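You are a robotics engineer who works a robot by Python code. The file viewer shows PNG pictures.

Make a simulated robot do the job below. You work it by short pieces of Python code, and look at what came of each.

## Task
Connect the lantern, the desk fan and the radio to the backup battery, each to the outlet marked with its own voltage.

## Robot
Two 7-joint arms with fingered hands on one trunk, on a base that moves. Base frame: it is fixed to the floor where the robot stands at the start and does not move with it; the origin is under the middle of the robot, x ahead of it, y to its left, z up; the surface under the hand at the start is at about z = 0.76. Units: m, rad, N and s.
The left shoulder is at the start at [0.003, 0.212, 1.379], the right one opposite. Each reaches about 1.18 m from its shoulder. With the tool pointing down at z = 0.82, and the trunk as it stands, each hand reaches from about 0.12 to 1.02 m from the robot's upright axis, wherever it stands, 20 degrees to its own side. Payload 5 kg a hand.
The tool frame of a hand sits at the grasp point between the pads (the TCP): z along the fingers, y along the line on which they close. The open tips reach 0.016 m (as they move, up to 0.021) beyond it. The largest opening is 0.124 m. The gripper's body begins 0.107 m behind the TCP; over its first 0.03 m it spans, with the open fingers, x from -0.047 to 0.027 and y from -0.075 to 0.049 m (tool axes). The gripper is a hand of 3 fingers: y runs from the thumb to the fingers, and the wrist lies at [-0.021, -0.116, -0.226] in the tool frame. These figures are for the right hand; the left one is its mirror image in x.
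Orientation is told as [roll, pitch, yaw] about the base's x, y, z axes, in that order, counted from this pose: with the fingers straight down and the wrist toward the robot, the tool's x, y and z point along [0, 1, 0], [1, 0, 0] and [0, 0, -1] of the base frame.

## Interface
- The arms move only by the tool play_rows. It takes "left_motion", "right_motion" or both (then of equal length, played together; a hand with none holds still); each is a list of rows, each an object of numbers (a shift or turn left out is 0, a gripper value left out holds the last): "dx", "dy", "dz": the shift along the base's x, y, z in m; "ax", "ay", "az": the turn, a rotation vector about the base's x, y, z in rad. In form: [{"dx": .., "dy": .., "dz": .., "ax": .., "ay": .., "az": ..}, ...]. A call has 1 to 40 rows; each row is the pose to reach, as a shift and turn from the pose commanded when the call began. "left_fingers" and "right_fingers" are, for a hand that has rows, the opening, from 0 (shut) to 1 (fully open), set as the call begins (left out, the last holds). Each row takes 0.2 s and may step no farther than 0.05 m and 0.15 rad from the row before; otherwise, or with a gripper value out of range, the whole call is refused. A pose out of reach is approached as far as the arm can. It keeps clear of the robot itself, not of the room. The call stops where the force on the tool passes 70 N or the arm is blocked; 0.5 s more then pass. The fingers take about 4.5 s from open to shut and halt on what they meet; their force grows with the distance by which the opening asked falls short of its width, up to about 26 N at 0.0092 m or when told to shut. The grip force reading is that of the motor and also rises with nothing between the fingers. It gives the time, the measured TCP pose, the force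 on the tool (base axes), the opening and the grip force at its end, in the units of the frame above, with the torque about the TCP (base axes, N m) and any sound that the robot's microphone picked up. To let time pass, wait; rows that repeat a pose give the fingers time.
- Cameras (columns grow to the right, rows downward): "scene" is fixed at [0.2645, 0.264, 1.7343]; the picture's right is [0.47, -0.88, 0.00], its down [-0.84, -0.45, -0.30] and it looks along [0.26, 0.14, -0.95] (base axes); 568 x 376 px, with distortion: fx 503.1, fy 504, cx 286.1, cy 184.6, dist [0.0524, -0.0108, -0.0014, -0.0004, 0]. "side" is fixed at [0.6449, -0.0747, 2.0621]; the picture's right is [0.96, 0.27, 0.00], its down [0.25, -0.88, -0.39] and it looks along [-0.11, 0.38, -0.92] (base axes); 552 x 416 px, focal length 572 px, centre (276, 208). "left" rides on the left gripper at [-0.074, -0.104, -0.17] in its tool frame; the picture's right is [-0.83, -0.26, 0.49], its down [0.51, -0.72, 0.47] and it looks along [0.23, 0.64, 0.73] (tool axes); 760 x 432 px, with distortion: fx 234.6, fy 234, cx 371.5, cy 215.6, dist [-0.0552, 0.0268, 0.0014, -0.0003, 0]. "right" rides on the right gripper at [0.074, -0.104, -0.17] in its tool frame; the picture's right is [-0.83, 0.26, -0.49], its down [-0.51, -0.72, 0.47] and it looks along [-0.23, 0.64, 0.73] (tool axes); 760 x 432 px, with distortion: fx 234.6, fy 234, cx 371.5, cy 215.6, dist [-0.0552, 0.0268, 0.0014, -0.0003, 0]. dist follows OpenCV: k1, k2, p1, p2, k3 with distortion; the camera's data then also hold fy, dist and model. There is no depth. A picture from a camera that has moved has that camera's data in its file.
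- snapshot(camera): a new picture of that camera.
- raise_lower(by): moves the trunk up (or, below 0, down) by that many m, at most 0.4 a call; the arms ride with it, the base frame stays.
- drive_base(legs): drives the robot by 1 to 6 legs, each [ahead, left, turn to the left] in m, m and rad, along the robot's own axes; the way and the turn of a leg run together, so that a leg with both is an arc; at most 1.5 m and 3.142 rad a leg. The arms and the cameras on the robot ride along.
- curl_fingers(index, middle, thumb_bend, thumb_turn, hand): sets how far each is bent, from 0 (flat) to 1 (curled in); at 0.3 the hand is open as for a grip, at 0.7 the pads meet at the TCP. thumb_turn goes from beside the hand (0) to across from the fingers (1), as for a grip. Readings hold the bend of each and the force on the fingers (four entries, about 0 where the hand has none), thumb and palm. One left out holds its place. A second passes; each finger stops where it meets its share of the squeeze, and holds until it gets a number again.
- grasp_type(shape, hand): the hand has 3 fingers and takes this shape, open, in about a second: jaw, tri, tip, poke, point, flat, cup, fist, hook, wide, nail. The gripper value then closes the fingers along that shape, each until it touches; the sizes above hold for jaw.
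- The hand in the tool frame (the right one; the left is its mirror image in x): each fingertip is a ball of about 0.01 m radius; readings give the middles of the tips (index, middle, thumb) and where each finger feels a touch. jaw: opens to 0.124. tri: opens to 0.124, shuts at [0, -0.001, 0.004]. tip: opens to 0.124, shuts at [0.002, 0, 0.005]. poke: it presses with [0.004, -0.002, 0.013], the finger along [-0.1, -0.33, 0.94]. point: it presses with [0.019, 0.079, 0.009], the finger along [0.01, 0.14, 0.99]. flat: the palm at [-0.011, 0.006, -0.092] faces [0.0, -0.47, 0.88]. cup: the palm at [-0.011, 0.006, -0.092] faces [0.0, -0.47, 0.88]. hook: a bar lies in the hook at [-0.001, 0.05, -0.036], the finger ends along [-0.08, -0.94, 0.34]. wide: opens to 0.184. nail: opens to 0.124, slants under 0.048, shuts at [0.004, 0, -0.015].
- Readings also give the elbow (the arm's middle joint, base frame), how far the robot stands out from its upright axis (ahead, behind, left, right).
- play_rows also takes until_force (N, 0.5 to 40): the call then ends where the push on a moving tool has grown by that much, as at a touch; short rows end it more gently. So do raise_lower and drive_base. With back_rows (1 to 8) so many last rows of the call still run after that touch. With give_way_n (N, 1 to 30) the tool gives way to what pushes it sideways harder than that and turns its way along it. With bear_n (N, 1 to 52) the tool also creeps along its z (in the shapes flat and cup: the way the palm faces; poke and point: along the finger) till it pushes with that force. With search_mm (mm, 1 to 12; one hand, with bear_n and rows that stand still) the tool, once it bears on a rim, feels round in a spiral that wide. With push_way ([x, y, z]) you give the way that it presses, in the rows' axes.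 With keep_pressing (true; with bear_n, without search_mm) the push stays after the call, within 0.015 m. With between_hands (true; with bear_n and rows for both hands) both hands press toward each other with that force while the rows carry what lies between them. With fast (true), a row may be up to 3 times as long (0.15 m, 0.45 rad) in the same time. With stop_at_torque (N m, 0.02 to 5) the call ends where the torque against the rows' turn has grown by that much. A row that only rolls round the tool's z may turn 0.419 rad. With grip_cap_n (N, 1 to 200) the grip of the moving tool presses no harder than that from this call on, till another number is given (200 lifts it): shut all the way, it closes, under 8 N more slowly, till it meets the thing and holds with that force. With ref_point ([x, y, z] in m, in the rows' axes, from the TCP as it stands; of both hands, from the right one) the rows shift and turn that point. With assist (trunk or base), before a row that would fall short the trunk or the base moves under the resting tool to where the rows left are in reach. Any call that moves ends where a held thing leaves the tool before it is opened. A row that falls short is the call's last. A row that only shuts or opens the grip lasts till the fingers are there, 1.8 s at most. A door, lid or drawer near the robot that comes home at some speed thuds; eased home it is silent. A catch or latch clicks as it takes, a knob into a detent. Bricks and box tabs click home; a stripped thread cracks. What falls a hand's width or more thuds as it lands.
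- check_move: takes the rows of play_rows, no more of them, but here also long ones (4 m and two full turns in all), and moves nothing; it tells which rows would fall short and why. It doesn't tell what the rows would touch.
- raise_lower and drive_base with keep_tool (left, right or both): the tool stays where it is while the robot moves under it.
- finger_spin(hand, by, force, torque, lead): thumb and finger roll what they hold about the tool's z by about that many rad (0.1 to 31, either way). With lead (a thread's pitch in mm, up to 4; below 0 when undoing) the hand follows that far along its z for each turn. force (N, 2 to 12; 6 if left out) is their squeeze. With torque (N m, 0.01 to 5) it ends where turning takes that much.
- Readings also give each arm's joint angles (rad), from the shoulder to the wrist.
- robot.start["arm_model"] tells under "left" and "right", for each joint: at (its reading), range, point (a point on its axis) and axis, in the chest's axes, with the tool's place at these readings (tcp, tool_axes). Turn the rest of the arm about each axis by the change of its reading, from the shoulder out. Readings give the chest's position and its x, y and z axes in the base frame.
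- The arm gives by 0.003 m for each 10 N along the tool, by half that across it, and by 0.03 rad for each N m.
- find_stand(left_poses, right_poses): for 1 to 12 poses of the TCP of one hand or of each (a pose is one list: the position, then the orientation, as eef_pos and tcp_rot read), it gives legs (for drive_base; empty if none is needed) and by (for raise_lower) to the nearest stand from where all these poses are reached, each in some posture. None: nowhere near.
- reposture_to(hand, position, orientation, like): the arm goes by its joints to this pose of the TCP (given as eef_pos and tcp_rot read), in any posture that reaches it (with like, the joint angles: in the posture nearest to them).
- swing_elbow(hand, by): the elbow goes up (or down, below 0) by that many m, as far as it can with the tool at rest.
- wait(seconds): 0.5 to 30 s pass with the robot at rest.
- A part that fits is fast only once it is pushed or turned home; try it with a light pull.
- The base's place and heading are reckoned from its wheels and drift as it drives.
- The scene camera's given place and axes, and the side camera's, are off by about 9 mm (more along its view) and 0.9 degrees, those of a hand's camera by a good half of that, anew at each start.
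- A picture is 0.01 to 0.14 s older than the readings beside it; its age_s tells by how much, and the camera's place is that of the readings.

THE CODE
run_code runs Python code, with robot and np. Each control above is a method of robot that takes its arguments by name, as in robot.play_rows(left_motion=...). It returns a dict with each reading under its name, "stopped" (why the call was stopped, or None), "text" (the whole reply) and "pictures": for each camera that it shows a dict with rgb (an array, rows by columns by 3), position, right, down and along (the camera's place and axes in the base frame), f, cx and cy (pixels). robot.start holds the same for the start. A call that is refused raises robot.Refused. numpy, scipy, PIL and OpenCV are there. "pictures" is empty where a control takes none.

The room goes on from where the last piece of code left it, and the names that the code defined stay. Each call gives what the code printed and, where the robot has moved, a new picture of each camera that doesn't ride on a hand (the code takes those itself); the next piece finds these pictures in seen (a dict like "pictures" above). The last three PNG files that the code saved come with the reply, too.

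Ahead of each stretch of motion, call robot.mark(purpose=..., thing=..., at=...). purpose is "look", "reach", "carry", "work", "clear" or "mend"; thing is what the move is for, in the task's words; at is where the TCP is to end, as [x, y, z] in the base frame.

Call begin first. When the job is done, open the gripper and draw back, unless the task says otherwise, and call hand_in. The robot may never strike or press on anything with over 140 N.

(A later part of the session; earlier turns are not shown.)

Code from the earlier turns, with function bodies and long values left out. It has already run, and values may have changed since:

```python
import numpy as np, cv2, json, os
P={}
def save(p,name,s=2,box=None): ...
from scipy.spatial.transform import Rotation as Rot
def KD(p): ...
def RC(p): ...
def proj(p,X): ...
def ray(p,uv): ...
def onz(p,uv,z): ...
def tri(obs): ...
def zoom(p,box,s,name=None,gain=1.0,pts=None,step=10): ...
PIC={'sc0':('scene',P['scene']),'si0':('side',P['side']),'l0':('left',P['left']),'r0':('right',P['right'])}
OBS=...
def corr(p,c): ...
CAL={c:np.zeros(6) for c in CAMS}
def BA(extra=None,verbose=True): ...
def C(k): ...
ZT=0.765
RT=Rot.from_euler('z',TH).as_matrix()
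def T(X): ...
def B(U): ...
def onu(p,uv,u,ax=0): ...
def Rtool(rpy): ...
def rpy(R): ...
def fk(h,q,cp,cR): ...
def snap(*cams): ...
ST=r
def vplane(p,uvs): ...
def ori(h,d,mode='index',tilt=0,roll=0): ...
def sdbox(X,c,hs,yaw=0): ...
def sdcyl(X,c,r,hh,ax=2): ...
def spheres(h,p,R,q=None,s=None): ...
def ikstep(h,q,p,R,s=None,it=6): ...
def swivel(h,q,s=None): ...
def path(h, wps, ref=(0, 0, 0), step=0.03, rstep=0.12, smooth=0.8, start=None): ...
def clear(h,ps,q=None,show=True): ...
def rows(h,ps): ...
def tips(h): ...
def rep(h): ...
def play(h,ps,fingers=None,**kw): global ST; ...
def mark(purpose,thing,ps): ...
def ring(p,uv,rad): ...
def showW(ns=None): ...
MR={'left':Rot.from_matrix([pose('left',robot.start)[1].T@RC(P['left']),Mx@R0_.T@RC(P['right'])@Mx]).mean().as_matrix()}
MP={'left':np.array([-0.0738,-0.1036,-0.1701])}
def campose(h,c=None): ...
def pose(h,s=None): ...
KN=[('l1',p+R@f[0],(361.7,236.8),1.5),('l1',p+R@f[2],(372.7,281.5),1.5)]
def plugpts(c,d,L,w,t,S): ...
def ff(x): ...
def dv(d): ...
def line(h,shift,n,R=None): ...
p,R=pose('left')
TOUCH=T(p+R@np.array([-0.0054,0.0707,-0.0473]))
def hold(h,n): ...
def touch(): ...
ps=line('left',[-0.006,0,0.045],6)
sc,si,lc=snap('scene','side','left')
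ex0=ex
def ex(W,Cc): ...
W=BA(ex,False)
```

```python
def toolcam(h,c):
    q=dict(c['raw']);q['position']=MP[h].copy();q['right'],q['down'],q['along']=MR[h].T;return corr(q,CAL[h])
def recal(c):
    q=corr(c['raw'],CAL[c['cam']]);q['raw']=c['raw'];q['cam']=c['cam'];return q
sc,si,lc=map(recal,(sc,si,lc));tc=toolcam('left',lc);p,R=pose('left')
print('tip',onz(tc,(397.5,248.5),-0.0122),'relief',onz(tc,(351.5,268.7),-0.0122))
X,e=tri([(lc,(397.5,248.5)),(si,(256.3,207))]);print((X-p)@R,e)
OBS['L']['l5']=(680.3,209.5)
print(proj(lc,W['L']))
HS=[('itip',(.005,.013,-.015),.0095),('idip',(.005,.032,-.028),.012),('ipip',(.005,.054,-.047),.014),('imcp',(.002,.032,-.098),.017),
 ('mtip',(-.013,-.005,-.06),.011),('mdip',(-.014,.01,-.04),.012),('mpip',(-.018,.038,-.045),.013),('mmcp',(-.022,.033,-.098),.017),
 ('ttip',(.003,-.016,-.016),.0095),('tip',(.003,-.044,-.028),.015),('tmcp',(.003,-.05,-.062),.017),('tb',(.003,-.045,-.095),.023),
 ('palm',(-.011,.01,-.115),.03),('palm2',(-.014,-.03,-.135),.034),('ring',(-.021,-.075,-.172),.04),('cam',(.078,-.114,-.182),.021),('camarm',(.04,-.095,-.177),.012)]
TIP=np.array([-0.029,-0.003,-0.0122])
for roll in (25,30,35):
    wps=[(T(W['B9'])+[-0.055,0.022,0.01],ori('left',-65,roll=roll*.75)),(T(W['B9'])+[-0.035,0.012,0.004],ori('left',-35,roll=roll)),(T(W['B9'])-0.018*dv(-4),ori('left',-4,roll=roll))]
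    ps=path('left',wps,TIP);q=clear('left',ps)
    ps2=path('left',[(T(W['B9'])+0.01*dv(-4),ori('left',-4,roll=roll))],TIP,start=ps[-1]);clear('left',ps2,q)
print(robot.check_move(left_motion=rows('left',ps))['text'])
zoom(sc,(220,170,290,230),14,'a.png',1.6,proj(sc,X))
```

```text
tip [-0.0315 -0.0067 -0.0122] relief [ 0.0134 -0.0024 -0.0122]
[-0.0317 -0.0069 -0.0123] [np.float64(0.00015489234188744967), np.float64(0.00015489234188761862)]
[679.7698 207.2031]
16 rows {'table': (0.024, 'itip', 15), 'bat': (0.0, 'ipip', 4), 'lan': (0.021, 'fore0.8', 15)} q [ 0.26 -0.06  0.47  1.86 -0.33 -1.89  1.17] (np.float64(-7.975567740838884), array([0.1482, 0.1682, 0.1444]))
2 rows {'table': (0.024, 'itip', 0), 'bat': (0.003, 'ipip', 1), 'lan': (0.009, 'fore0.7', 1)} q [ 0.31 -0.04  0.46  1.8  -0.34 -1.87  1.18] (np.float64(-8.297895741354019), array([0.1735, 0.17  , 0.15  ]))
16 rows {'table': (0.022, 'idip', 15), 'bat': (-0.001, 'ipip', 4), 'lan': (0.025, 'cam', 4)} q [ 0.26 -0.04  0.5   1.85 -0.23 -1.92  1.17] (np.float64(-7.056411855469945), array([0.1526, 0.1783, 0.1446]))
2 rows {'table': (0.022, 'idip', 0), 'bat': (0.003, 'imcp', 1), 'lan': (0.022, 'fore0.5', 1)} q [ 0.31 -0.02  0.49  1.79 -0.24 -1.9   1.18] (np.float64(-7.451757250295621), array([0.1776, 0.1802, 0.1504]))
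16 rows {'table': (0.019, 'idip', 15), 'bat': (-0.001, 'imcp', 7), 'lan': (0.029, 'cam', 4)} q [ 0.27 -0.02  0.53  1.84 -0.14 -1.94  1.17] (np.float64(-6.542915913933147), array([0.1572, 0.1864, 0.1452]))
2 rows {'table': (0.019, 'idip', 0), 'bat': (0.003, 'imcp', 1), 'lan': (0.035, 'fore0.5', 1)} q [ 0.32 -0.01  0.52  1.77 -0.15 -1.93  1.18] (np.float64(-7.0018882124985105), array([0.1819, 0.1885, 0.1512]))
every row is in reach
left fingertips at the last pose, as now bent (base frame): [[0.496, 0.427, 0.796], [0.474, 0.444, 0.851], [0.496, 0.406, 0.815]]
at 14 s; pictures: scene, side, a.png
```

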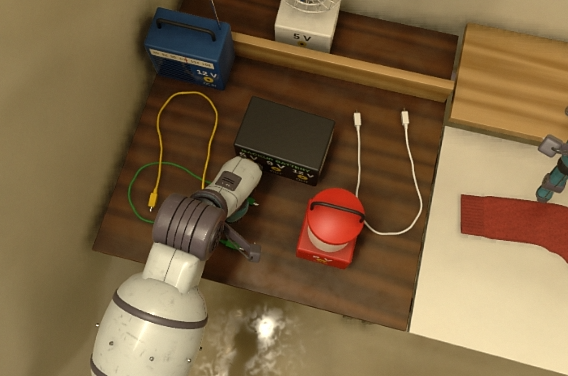

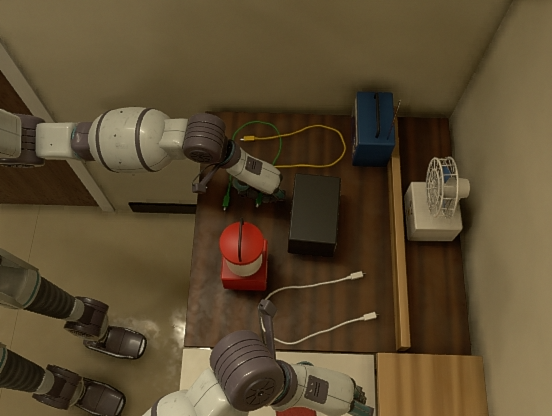

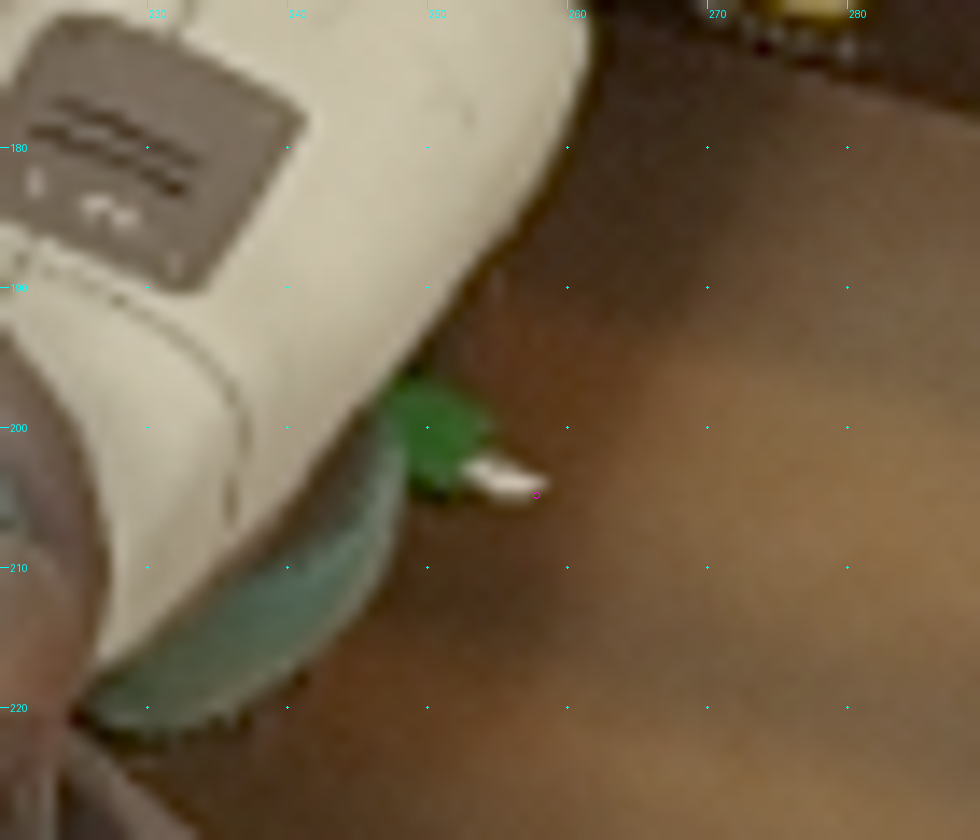

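```python
TIP=np.array([-0.0316,-0.0044,-0.0122])
def Rz(a): return Rot.from_euler('z',a,degrees=True).as_matrix()
roll=33
b9=T(W['B9'])+[0.002,0,0]
wps=[(b9+[-0.068,0.022,0.008],ori('left',-65,roll=roll*.8)),(b9+[-0.042,0.012,0.004],ori('left',-35,roll=roll)),(b9-0.018*dv(-4),ori('left',-4,roll=roll)@Rz(-3))]
print(RT.T@wps[-1][1]@np.array([-np.cos(.096),-np.sin(.096),0]),dv(-4))
ps=path('left',wps,TIP);q=clear('left',ps)
mark('carry','green cable plug to the 9 V outlet',ps);play('left',ps);touch()
sc,si,lc=snap('scene','side','left');PIC['l6']=('left',lc['raw'])
zoom(lc,(320,200,430,310),10,'a.png',1.8,proj(lc,W['B9']))
zoom(lc,(0,0,760,432),2,'b.png',1.5,proj(lc,np.array(list(W.values()))),step=50)
zoom(si,(220,150,350,270),9,'c.png',1.6)
```

```text
[ 0.9941 -0.1062  0.0238] [ 0.9976 -0.0698  0.    ]
17 rows {'table': (0.02, 'idip', 16), 'bat': (0.006, 'ipip', 2), 'lan': (0.031, 'cam', 4)} q [ 0.28 -0.03  0.51  1.83 -0.19 -1.96  1.21] (np.float64(-6.877449434256819), array([0.1601, 0.1831, 0.146 ]))
left stop None tcpT [0.5778 0.2773 0.026 ] midT [0.5831 0.2835 0.0393] F [-0.0974 -0.388  -0.6   ] open 0.0061 grip 16.4 [14.1, 0.0, 0.0, 0.0, 13.6, 0.0]
  tips [[-0.0058, 0.0119, -0.0142], [0.0137, -0.0026, -0.071], [-0.0038, -0.0157, -0.0152]] q [0.166, 0.236, 0.279, 1.84, 0.152, -1.962, 1.543] (np.float64(14.635950763529525), array([0.1379, 0.3074, 0.1535])) chest [-0.0161, -0.0015, 1.3818]
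   ["left joints allow a turn about the tool's z of: [4.712, 0.0]"]
  err [-0.0007 -0.001  -0.0005] [ 0.0006 -0.0037 -0.0058]
['left_touch: [[-0.0037, 0.005, -0.0108], -, [-0.0023, -0.0083, -0.0121]]']
at 17 s; pictures: scene, side, a.png, b.png, c.png
```

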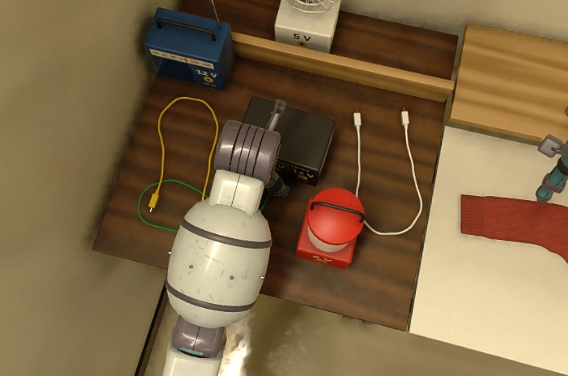

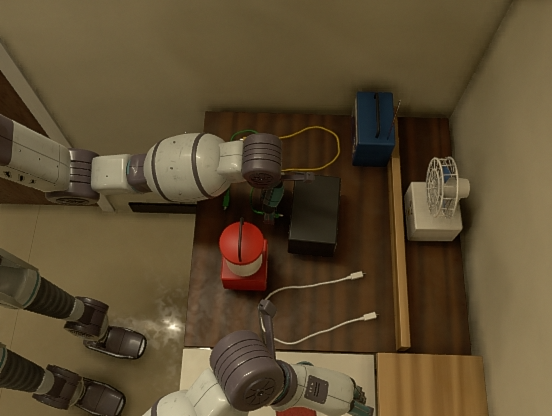

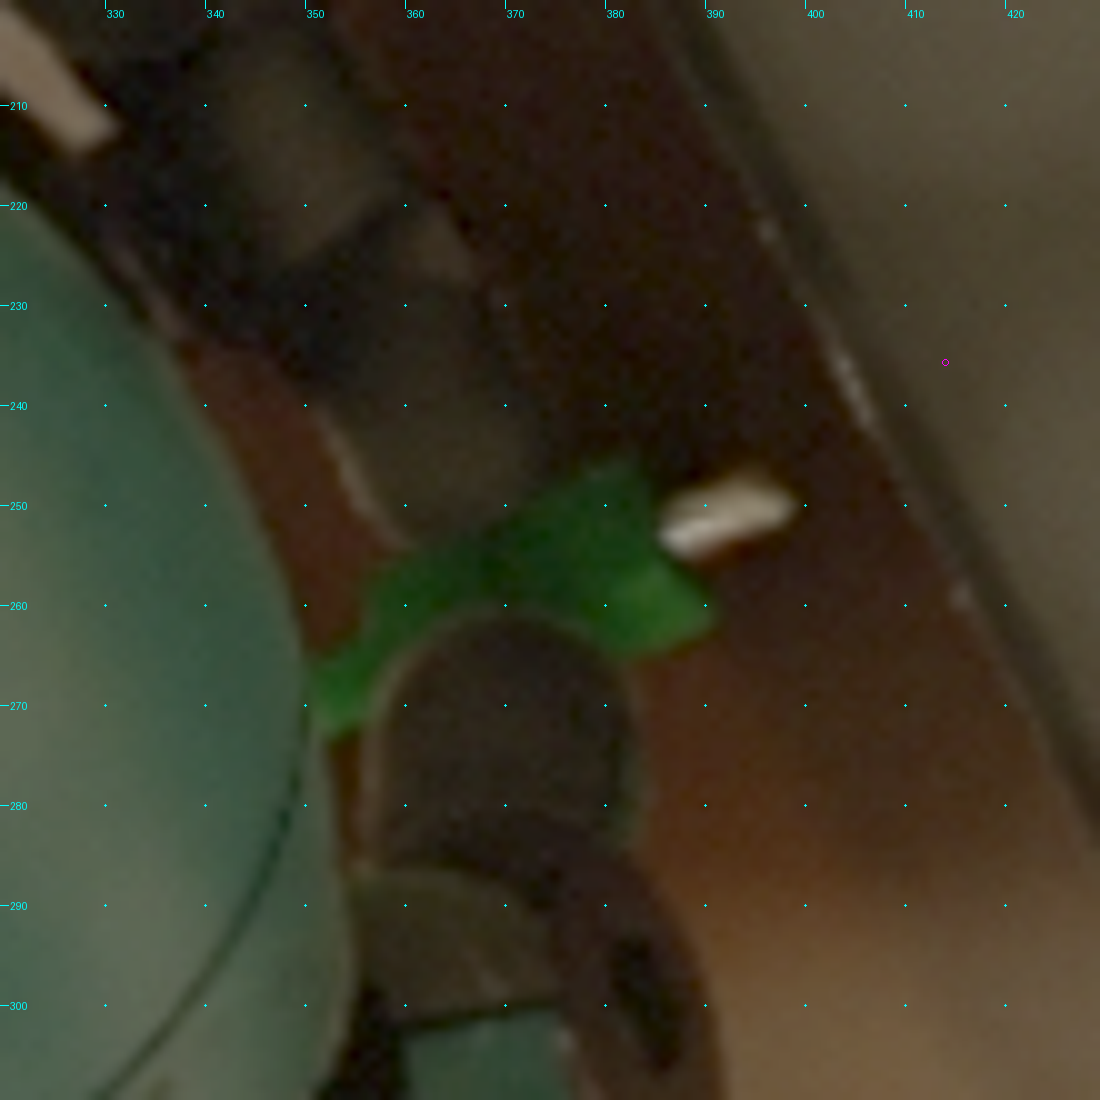

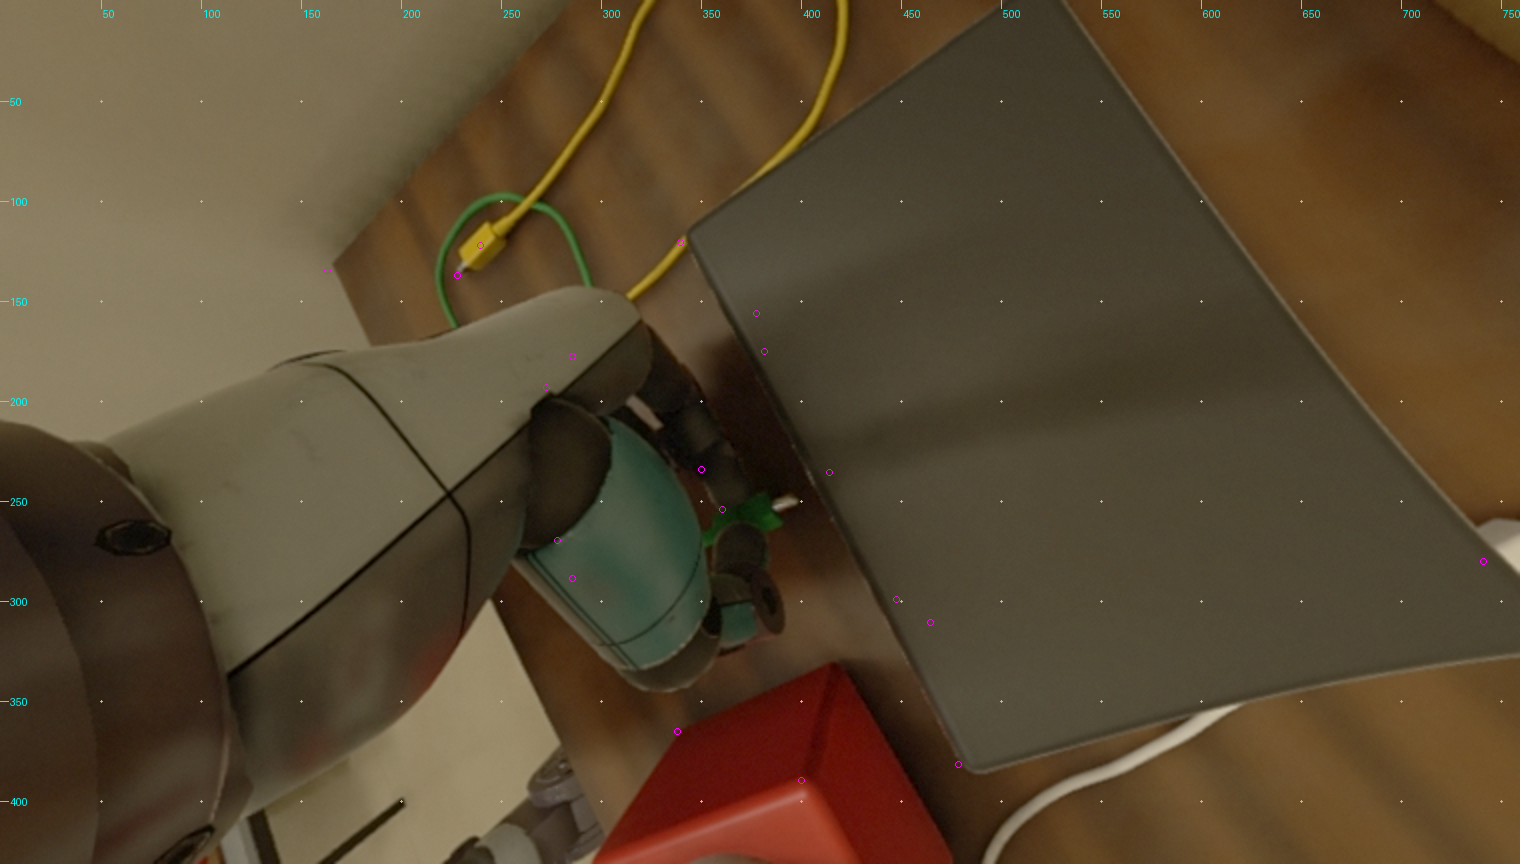

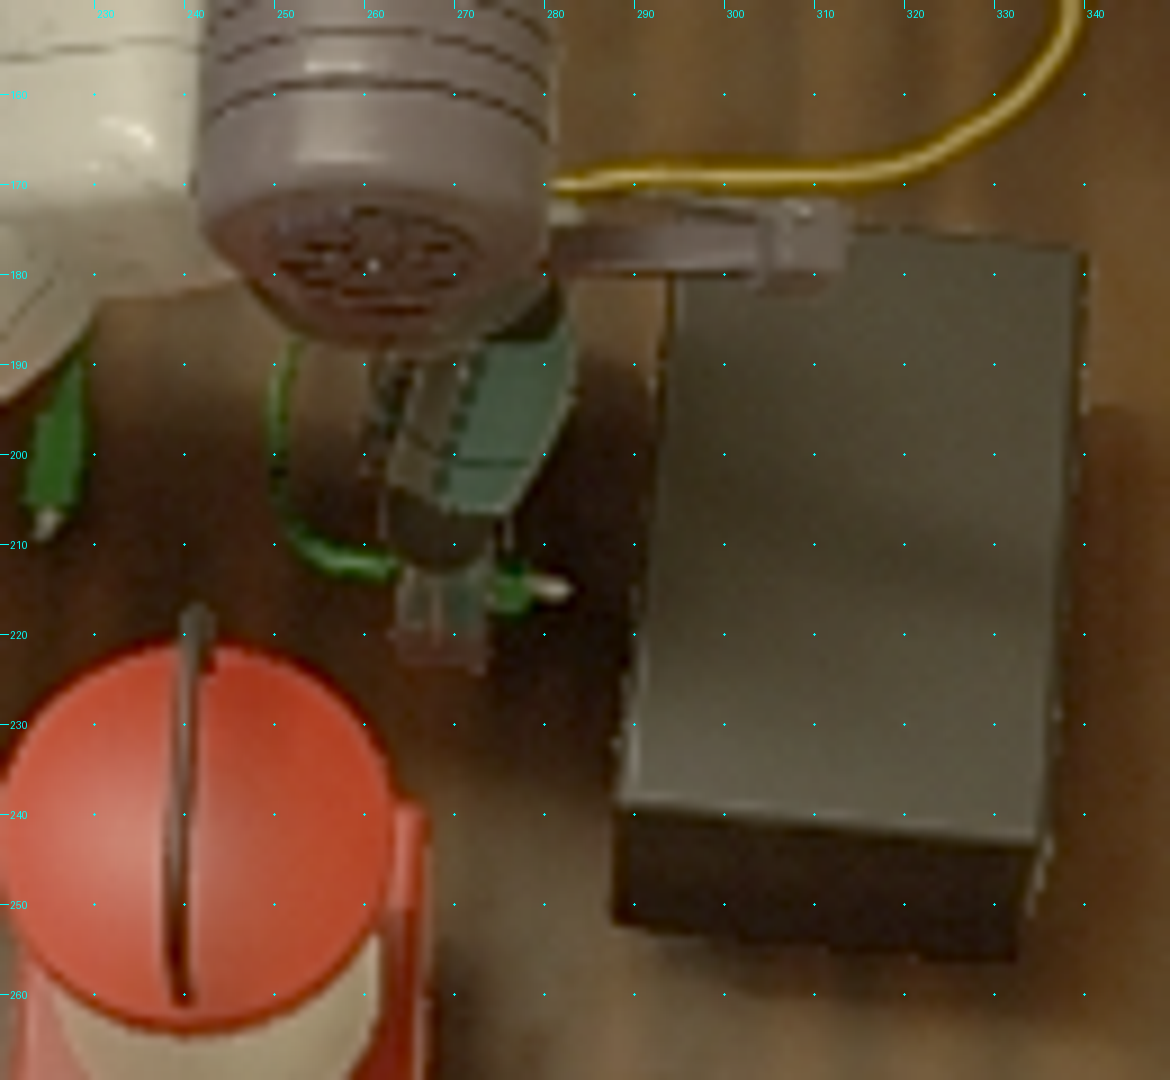

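```python
zoom(lc,(150,90,380,170),7,'a.png',1.8)
zoom(lc,(380,320,540,420),9,'b.png',1.8)
print(T(onz(si,(283,215),ZT+0.038)),T(onz(lc,(399,250),ZT+0.038)))
X,e=tri([(lc,(399,250)),(si,(283,215))]);p,R=pose('left');print(T(X),(X-p)@R,e,T(p+R@TIP))
for uv in [(343,115),(420,60),(500,2),(487,386),(600,358),(750,328)]:print(T(onz(lc,uv,ZT+0.0945)))
```

```text
[0.6091 0.2775 0.038 ] [0.6098 0.2757 0.038 ]
[0.6098 0.2761 0.0403] [-0.0315 -0.0084 -0.0124] [np.float64(0.000750046901622865), np.float64(0.0007500469016225827)] [0.6099 0.2794 0.038 ]
[0.6384 0.3644 0.0945]
[0.691  0.3608 0.0945]
[0.7361 0.3578 0.0945]
[0.6267 0.1942 0.0945]
[0.6788 0.1897 0.0945]
[0.7251 0.1876 0.0945]
at 18 s; pictures: a.png, b.png
```

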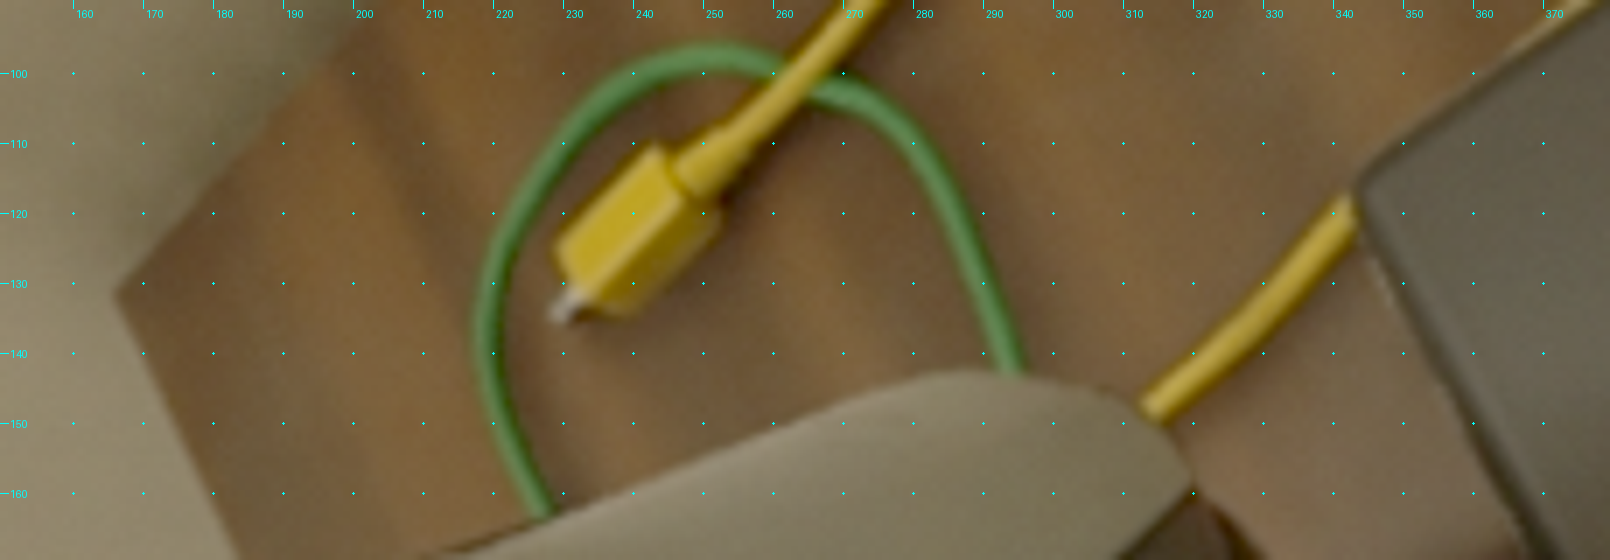

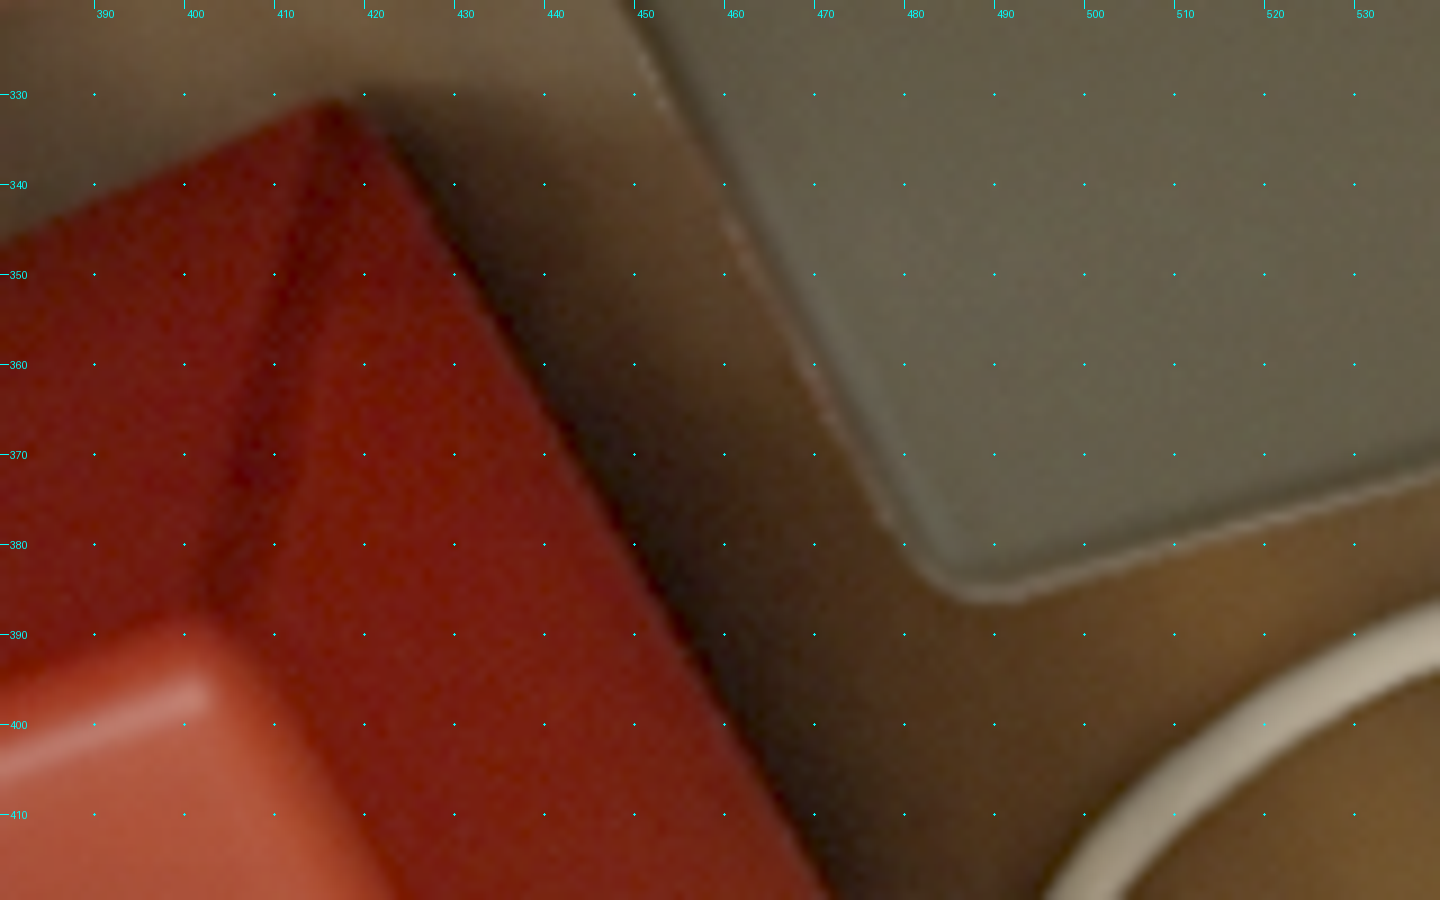

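```python
TIP=np.array([-0.0313,-0.0072,-0.0122])
p,R=pose('left');c=np.array([0,0.0038,-0.0015])
ps=[(p+RT@(c*min(1,(i+1)/2)+dv(-4)*s),R) for i,s in enumerate([.004,.009,.013,.016,.018,.020,.022,.024,.026,.028,.030,.032])]
mark('work','green cable plug into the 9 V outlet',ps)
play('left',ps,until_force=4);touch()
def look(box=(220,150,350,270),s=9,h='left'):
    global sc,si,lc
    sc,si,lc=snap('scene','side',h)
    zoom(lc,(320,200,430,310),8,'a.png',1.8)
    zoom(si,box,s,'c.png',1.6)
    p,R=pose(h);print('tip',T(p+R@TIP))
look()
```

```text
left stop stopped in row 9 (left hand): the force on the tool changed by as much as was asked; the commanded pose now lies on the row's line, as far along as the tool got tcpT [0.6013 0.2794 0.0252] midT [0.6078 0.2855 0.0383] F [-0.8725  0.6315  0.8   ] open 0.0061 grip 15.7 [14.2, 0.0, 0.1, 0.1, 14.6, 0.1]
  tips [[-0.0077, 0.0123, -0.0134], [0.0137, -0.0026, -0.071], [-0.0043, -0.0161, -0.0156]] q [0.209, 0.241, 0.276, 1.782, 0.145, -1.948, 1.539] (np.float64(13.974728785880018), array([0.1577, 0.3046, 0.1571])) chest [-0.0162, -0.0016, 1.3819]
   ["left joints allow a turn about the tool's z of: [4.712, -1.047]", "stopped in row 9 (left hand): the force on the tool changed by as much as was asked; the commanded pose now lies on the row's line, as far along as the tool got"]
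  err [-0.0085  0.0003  0.0006] [-0.0007 -0.0023  0.0082]
['left_touch: [[-0.0052, 0.0055, -0.012], -, [-0.0055, -0.0082, -0.0138]]']
tip [0.6329 0.2792 0.0387]
at 20 s; pictures: scene, side, a.png, c.png
```

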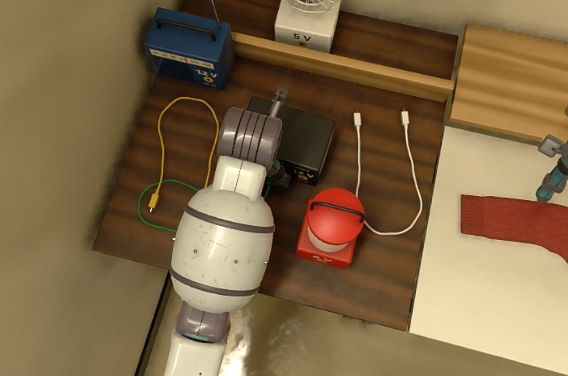

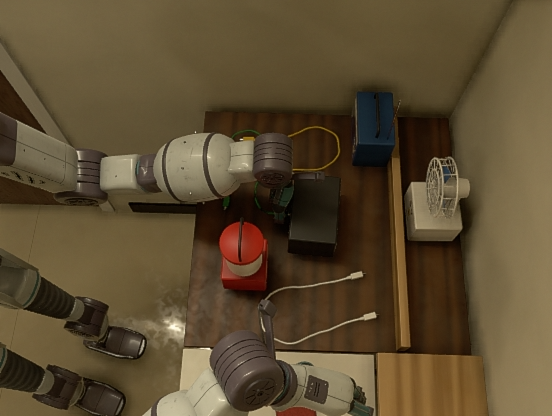

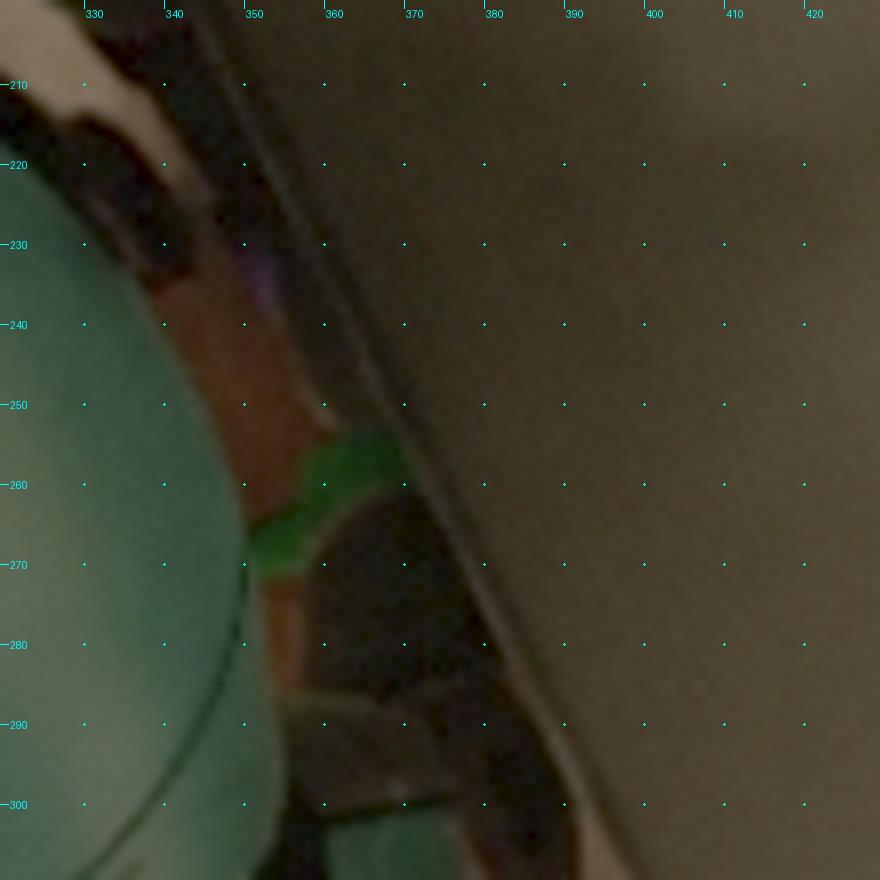

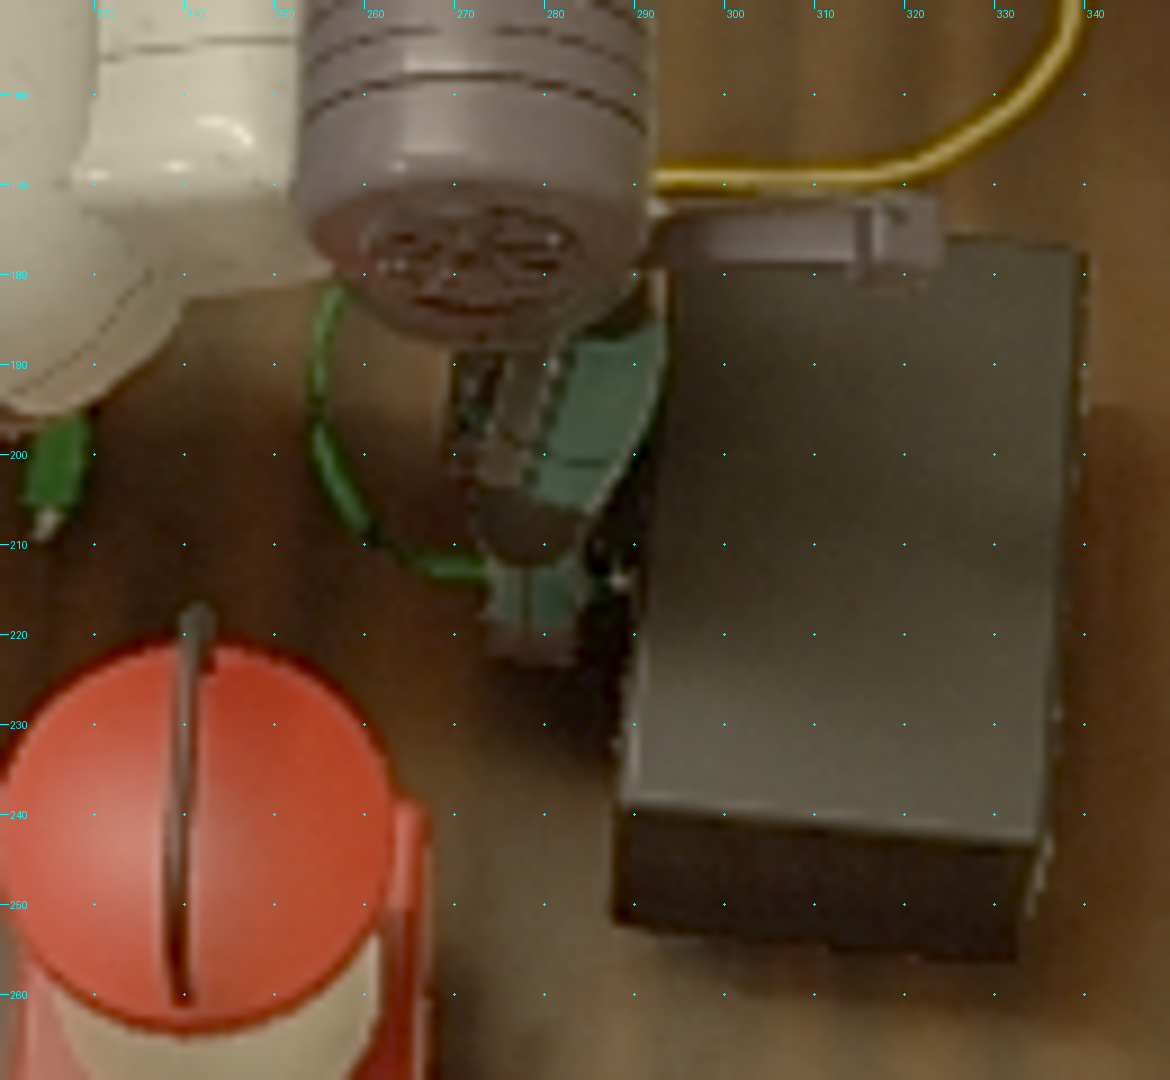

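```python
def way(d): return [float(x) for x in RT@dv(d)]
play('left',hold('left',6),bear_n=7,push_way=way(-4));touch();look((255,180,350,265),12)
```

```text
left stop None tcpT [0.6014 0.2799 0.0247] midT [0.6074 0.2859 0.0379] F [-6.2799  1.6802  0.1   ] open 0.0061 grip 15.7 [14.1, 0.1, 0.1, 0.0, 14.1, 0.1]
  tips [[-0.0077, 0.0123, -0.0134], [0.0137, -0.0026, -0.071], [-0.0034, -0.0164, -0.0157]] q [0.213, 0.241, 0.276, 1.777, 0.143, -1.948, 1.539] (np.float64(13.870992254627986), array([0.1592, 0.3054, 0.156 ])) chest [-0.0168, -0.0004, 1.3805]
   ["left joints allow a turn about the tool's z of: [4.712, -1.047]"]
  err [ 0.0001  0.0005 -0.0005] [-0.0002 -0.0001  0.0026]
['left_touch: [[-0.005, 0.0052, -0.0118], -, [-0.0054, -0.0076, -0.0136]]']
tip [0.633  0.2798 0.0382]
at 21 s; pictures: scene, side, a.png, c.png
```

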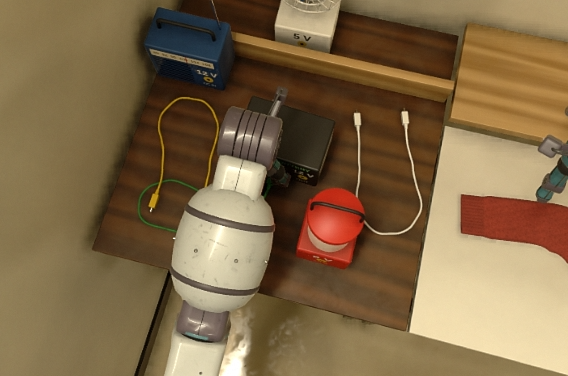

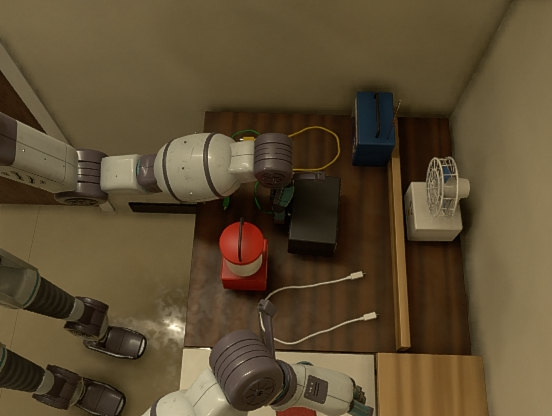

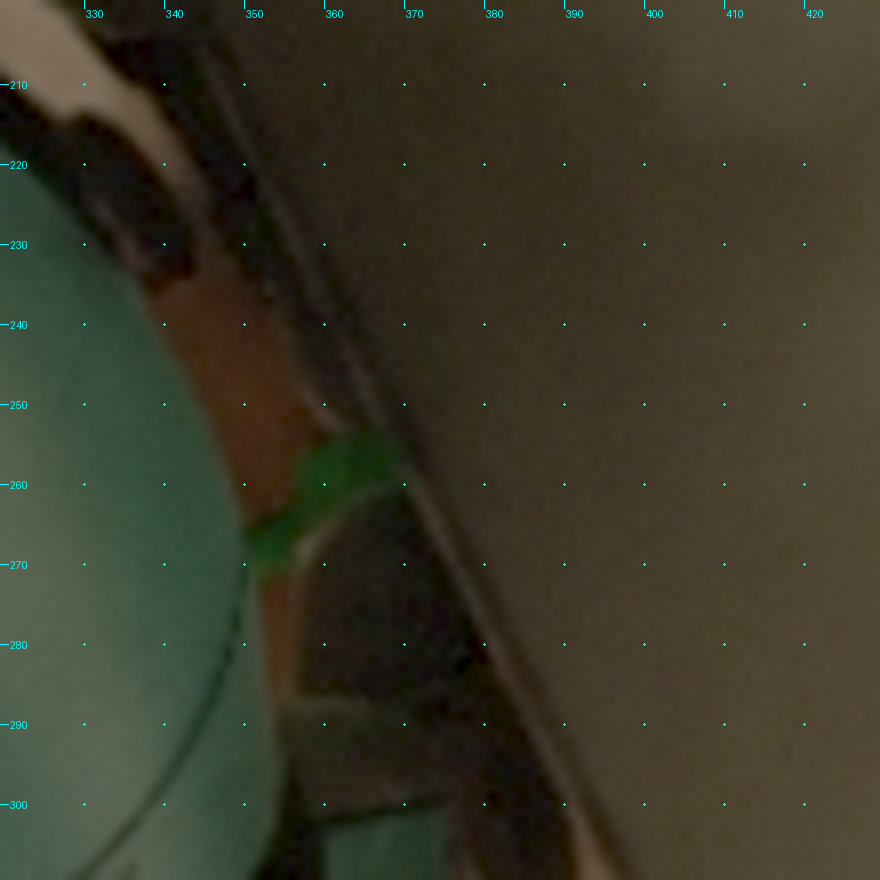

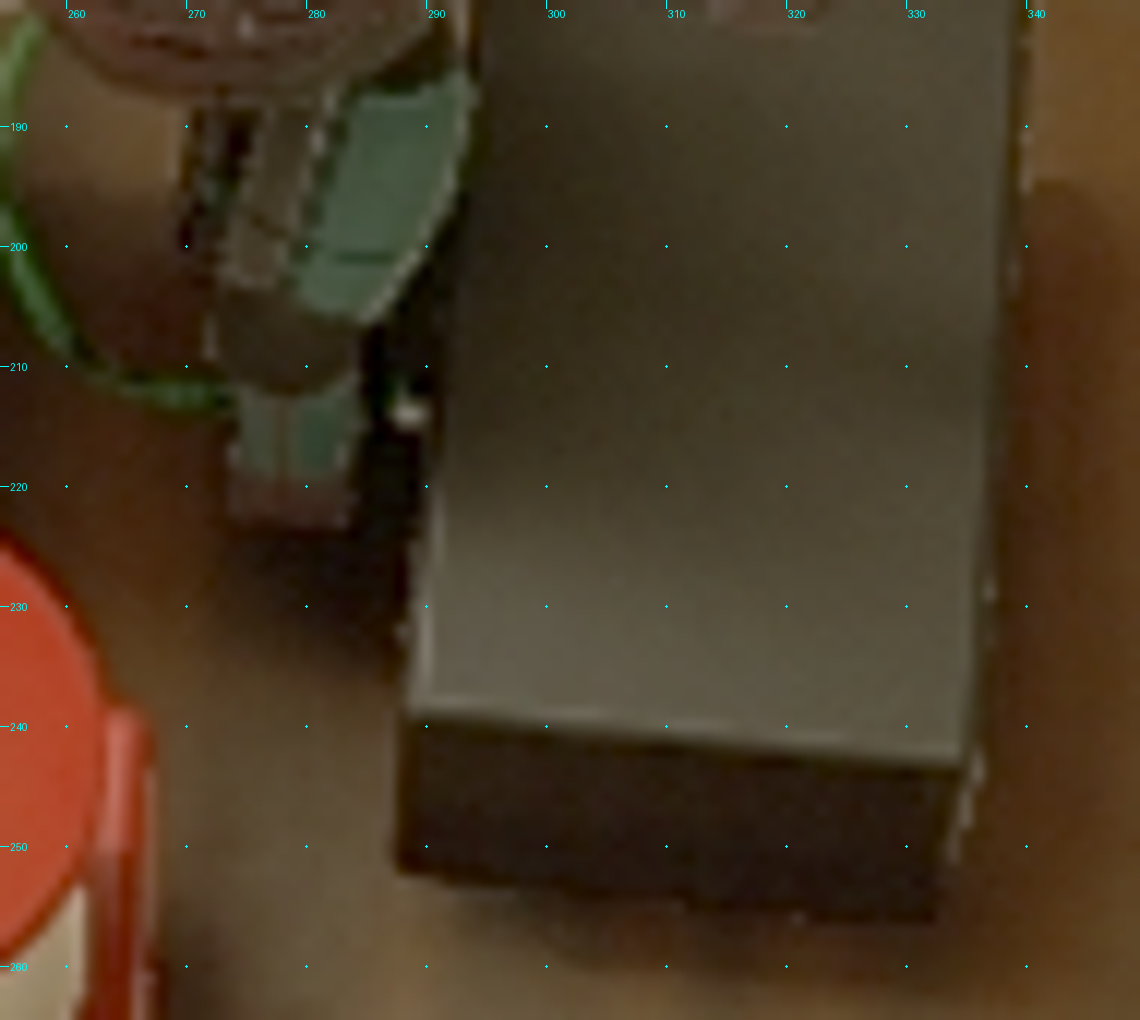

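```python
play('left',line('left',dv(-4)*0.008+[0,0.0005,0],8),until_force=8);touch();look((255,180,350,265),12)
```

```text
left stop stopped in row 8 (left hand): the force on the tool changed by as much as was asked; the commanded pose now lies on the row's line, as far along as the tool got tcpT [0.6059 0.28   0.0251] midT [0.6121 0.2867 0.0383] F [-4.074   0.6107  2.7   ] open 0.0061 grip 15.9 [14.2, 0.0, 0.0, 0.0, 15.7, 0.1]
  tips [[-0.0077, 0.0123, -0.0134], [0.0137, -0.0026, -0.071], [-0.0039, -0.0155, -0.0163]] q [0.22, 0.241, 0.278, 1.772, 0.141, -1.944, 1.541] (np.float64(13.66599850928319), array([0.1626, 0.3046, 0.1567])) chest [-0.0167, -0.0005, 1.3806]
   ["left joints allow a turn about the tool's z of: [4.712, -1.047]", "stopped in row 8 (left hand): the force on the tool changed by as much as was asked; the commanded pose now lies on the row's line, as far along as the tool got"]
  err [-0.0035  0.0002  0.0004] [-0.0008 -0.0053  0.0032]
['left_touch: [[-0.005, 0.0048, -0.0118], -, [-0.0056, -0.0081, -0.0144]]']
tip [0.6375 0.28   0.0387]
at 23 s; pictures: scene, side, a.png, c.png
```

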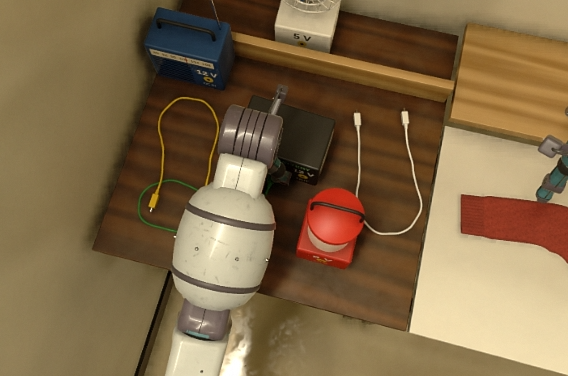

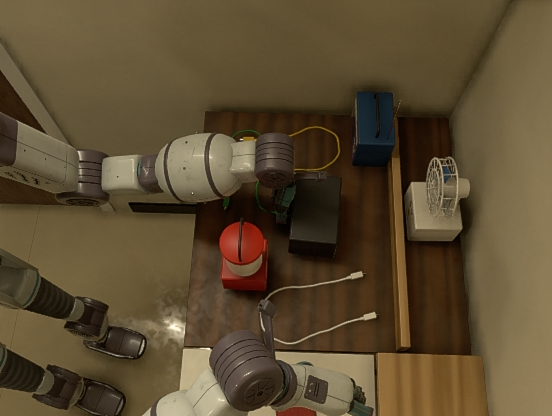

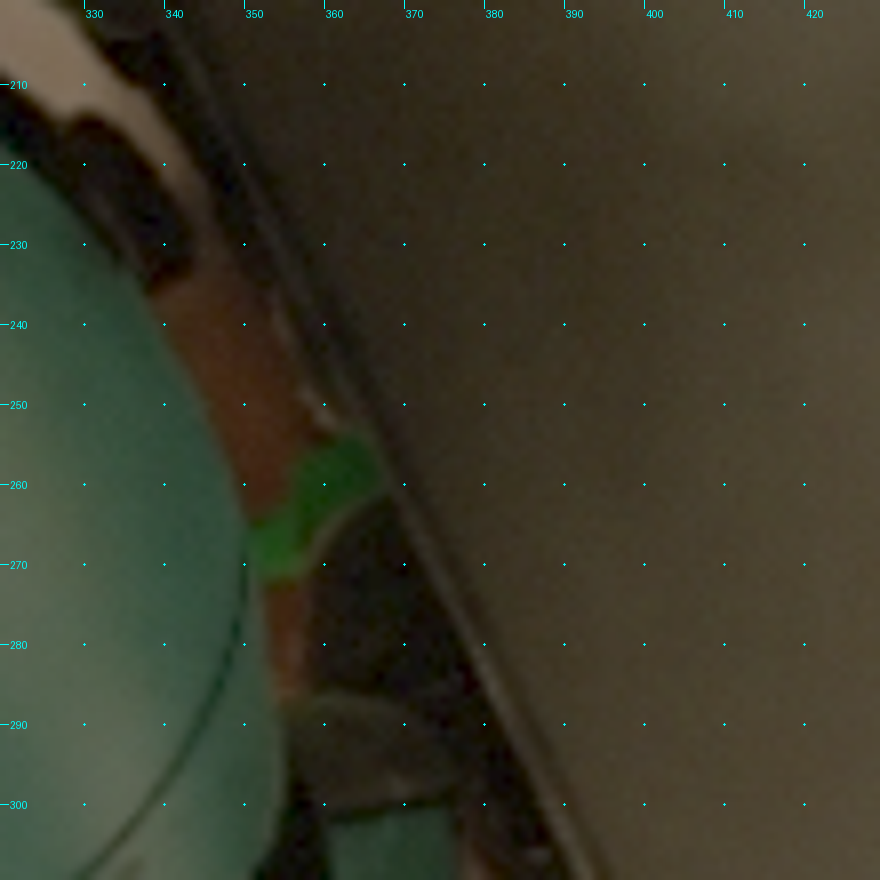

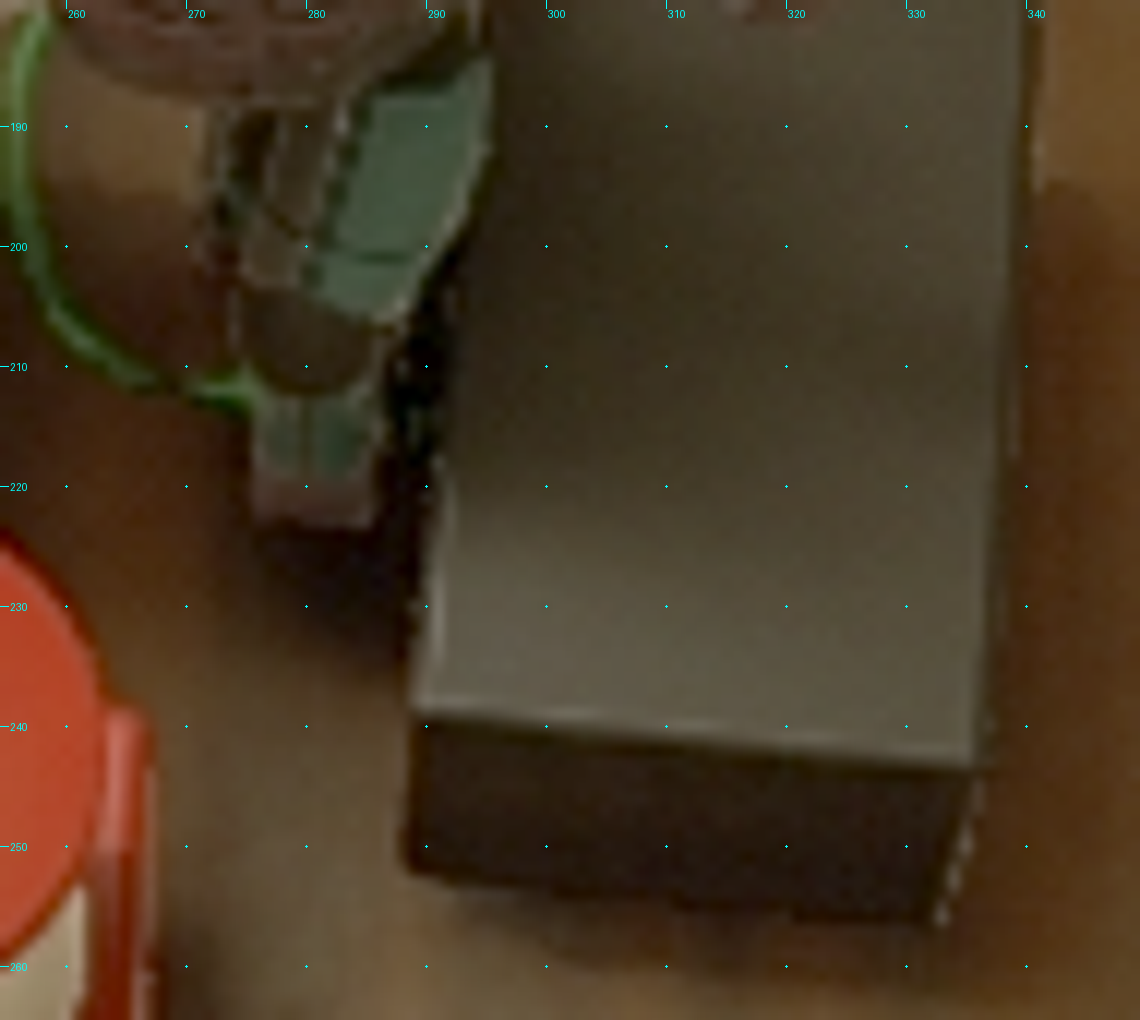

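```python
def avg(c,n=6):
    L=[snap(c) for _ in range(n)];q=dict(L[0]);q['f32']=np.mean([l['rgb'].astype(np.float32) for l in L],0);q['rgb']=q['f32'].round().astype(np.uint8);return q
sa=avg('side');print(np.abs(sa['f32']-si['rgb']).mean())
def bright(p,k): return np.clip(p.get('f32',p['rgb']).astype(float)*k,0,255).astype(np.uint8)
pts=proj(sa,B(np.array([b9+0.0017*dv(-4),b9+0.0017*dv(-4)+[0,0,.056]])));print(pts)
zoom(bright(sa,3),(270,198,305,228),28,'a.png',1.5,pts,5)
print(sa['rgb'][211:217,284:295,1])
def shift(a,b,box):
    g=lambda p:cv2.GaussianBlur(cv2.cvtColor(p['rgb'],cv2.COLOR_RGB2GRAY).astype(np.float32),(0,0),.6)[box[1]:box[3],box[0]:box[2]]
    return cv2.findTransformECC(g(a),g(b),np.eye(2,3,dtype=np.float32),cv2.MOTION_TRANSLATION,(3,100,1e-6),None,1)[1][:,2]
print(shift(P['side'],sa,(282,228,345,262)))
rc=avg('right');zoom(rc,(0,0,760,432),2,'b.png',1.8,step=50)
```

```text
0.6554085
[[291.7588 214.6274]
 [292.4879 205.5958]]
[[14 26 19  1  4  0  2  2  4 12 12]
 [34 38 15  0  0  1  1  0  5 12 12]
 [39 21 14  1  0  2  0  4  7 12 12]
 [30 26 20  2  1 11  4  8  7 13 12]
 [23 26 31  9  1 10  5  7  8 13 14]
 [18 18 28  6  1 10  2  3  9 14 13]]
[0.9893 0.4002]
at 23 s; pictures: a.png, b.png
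```

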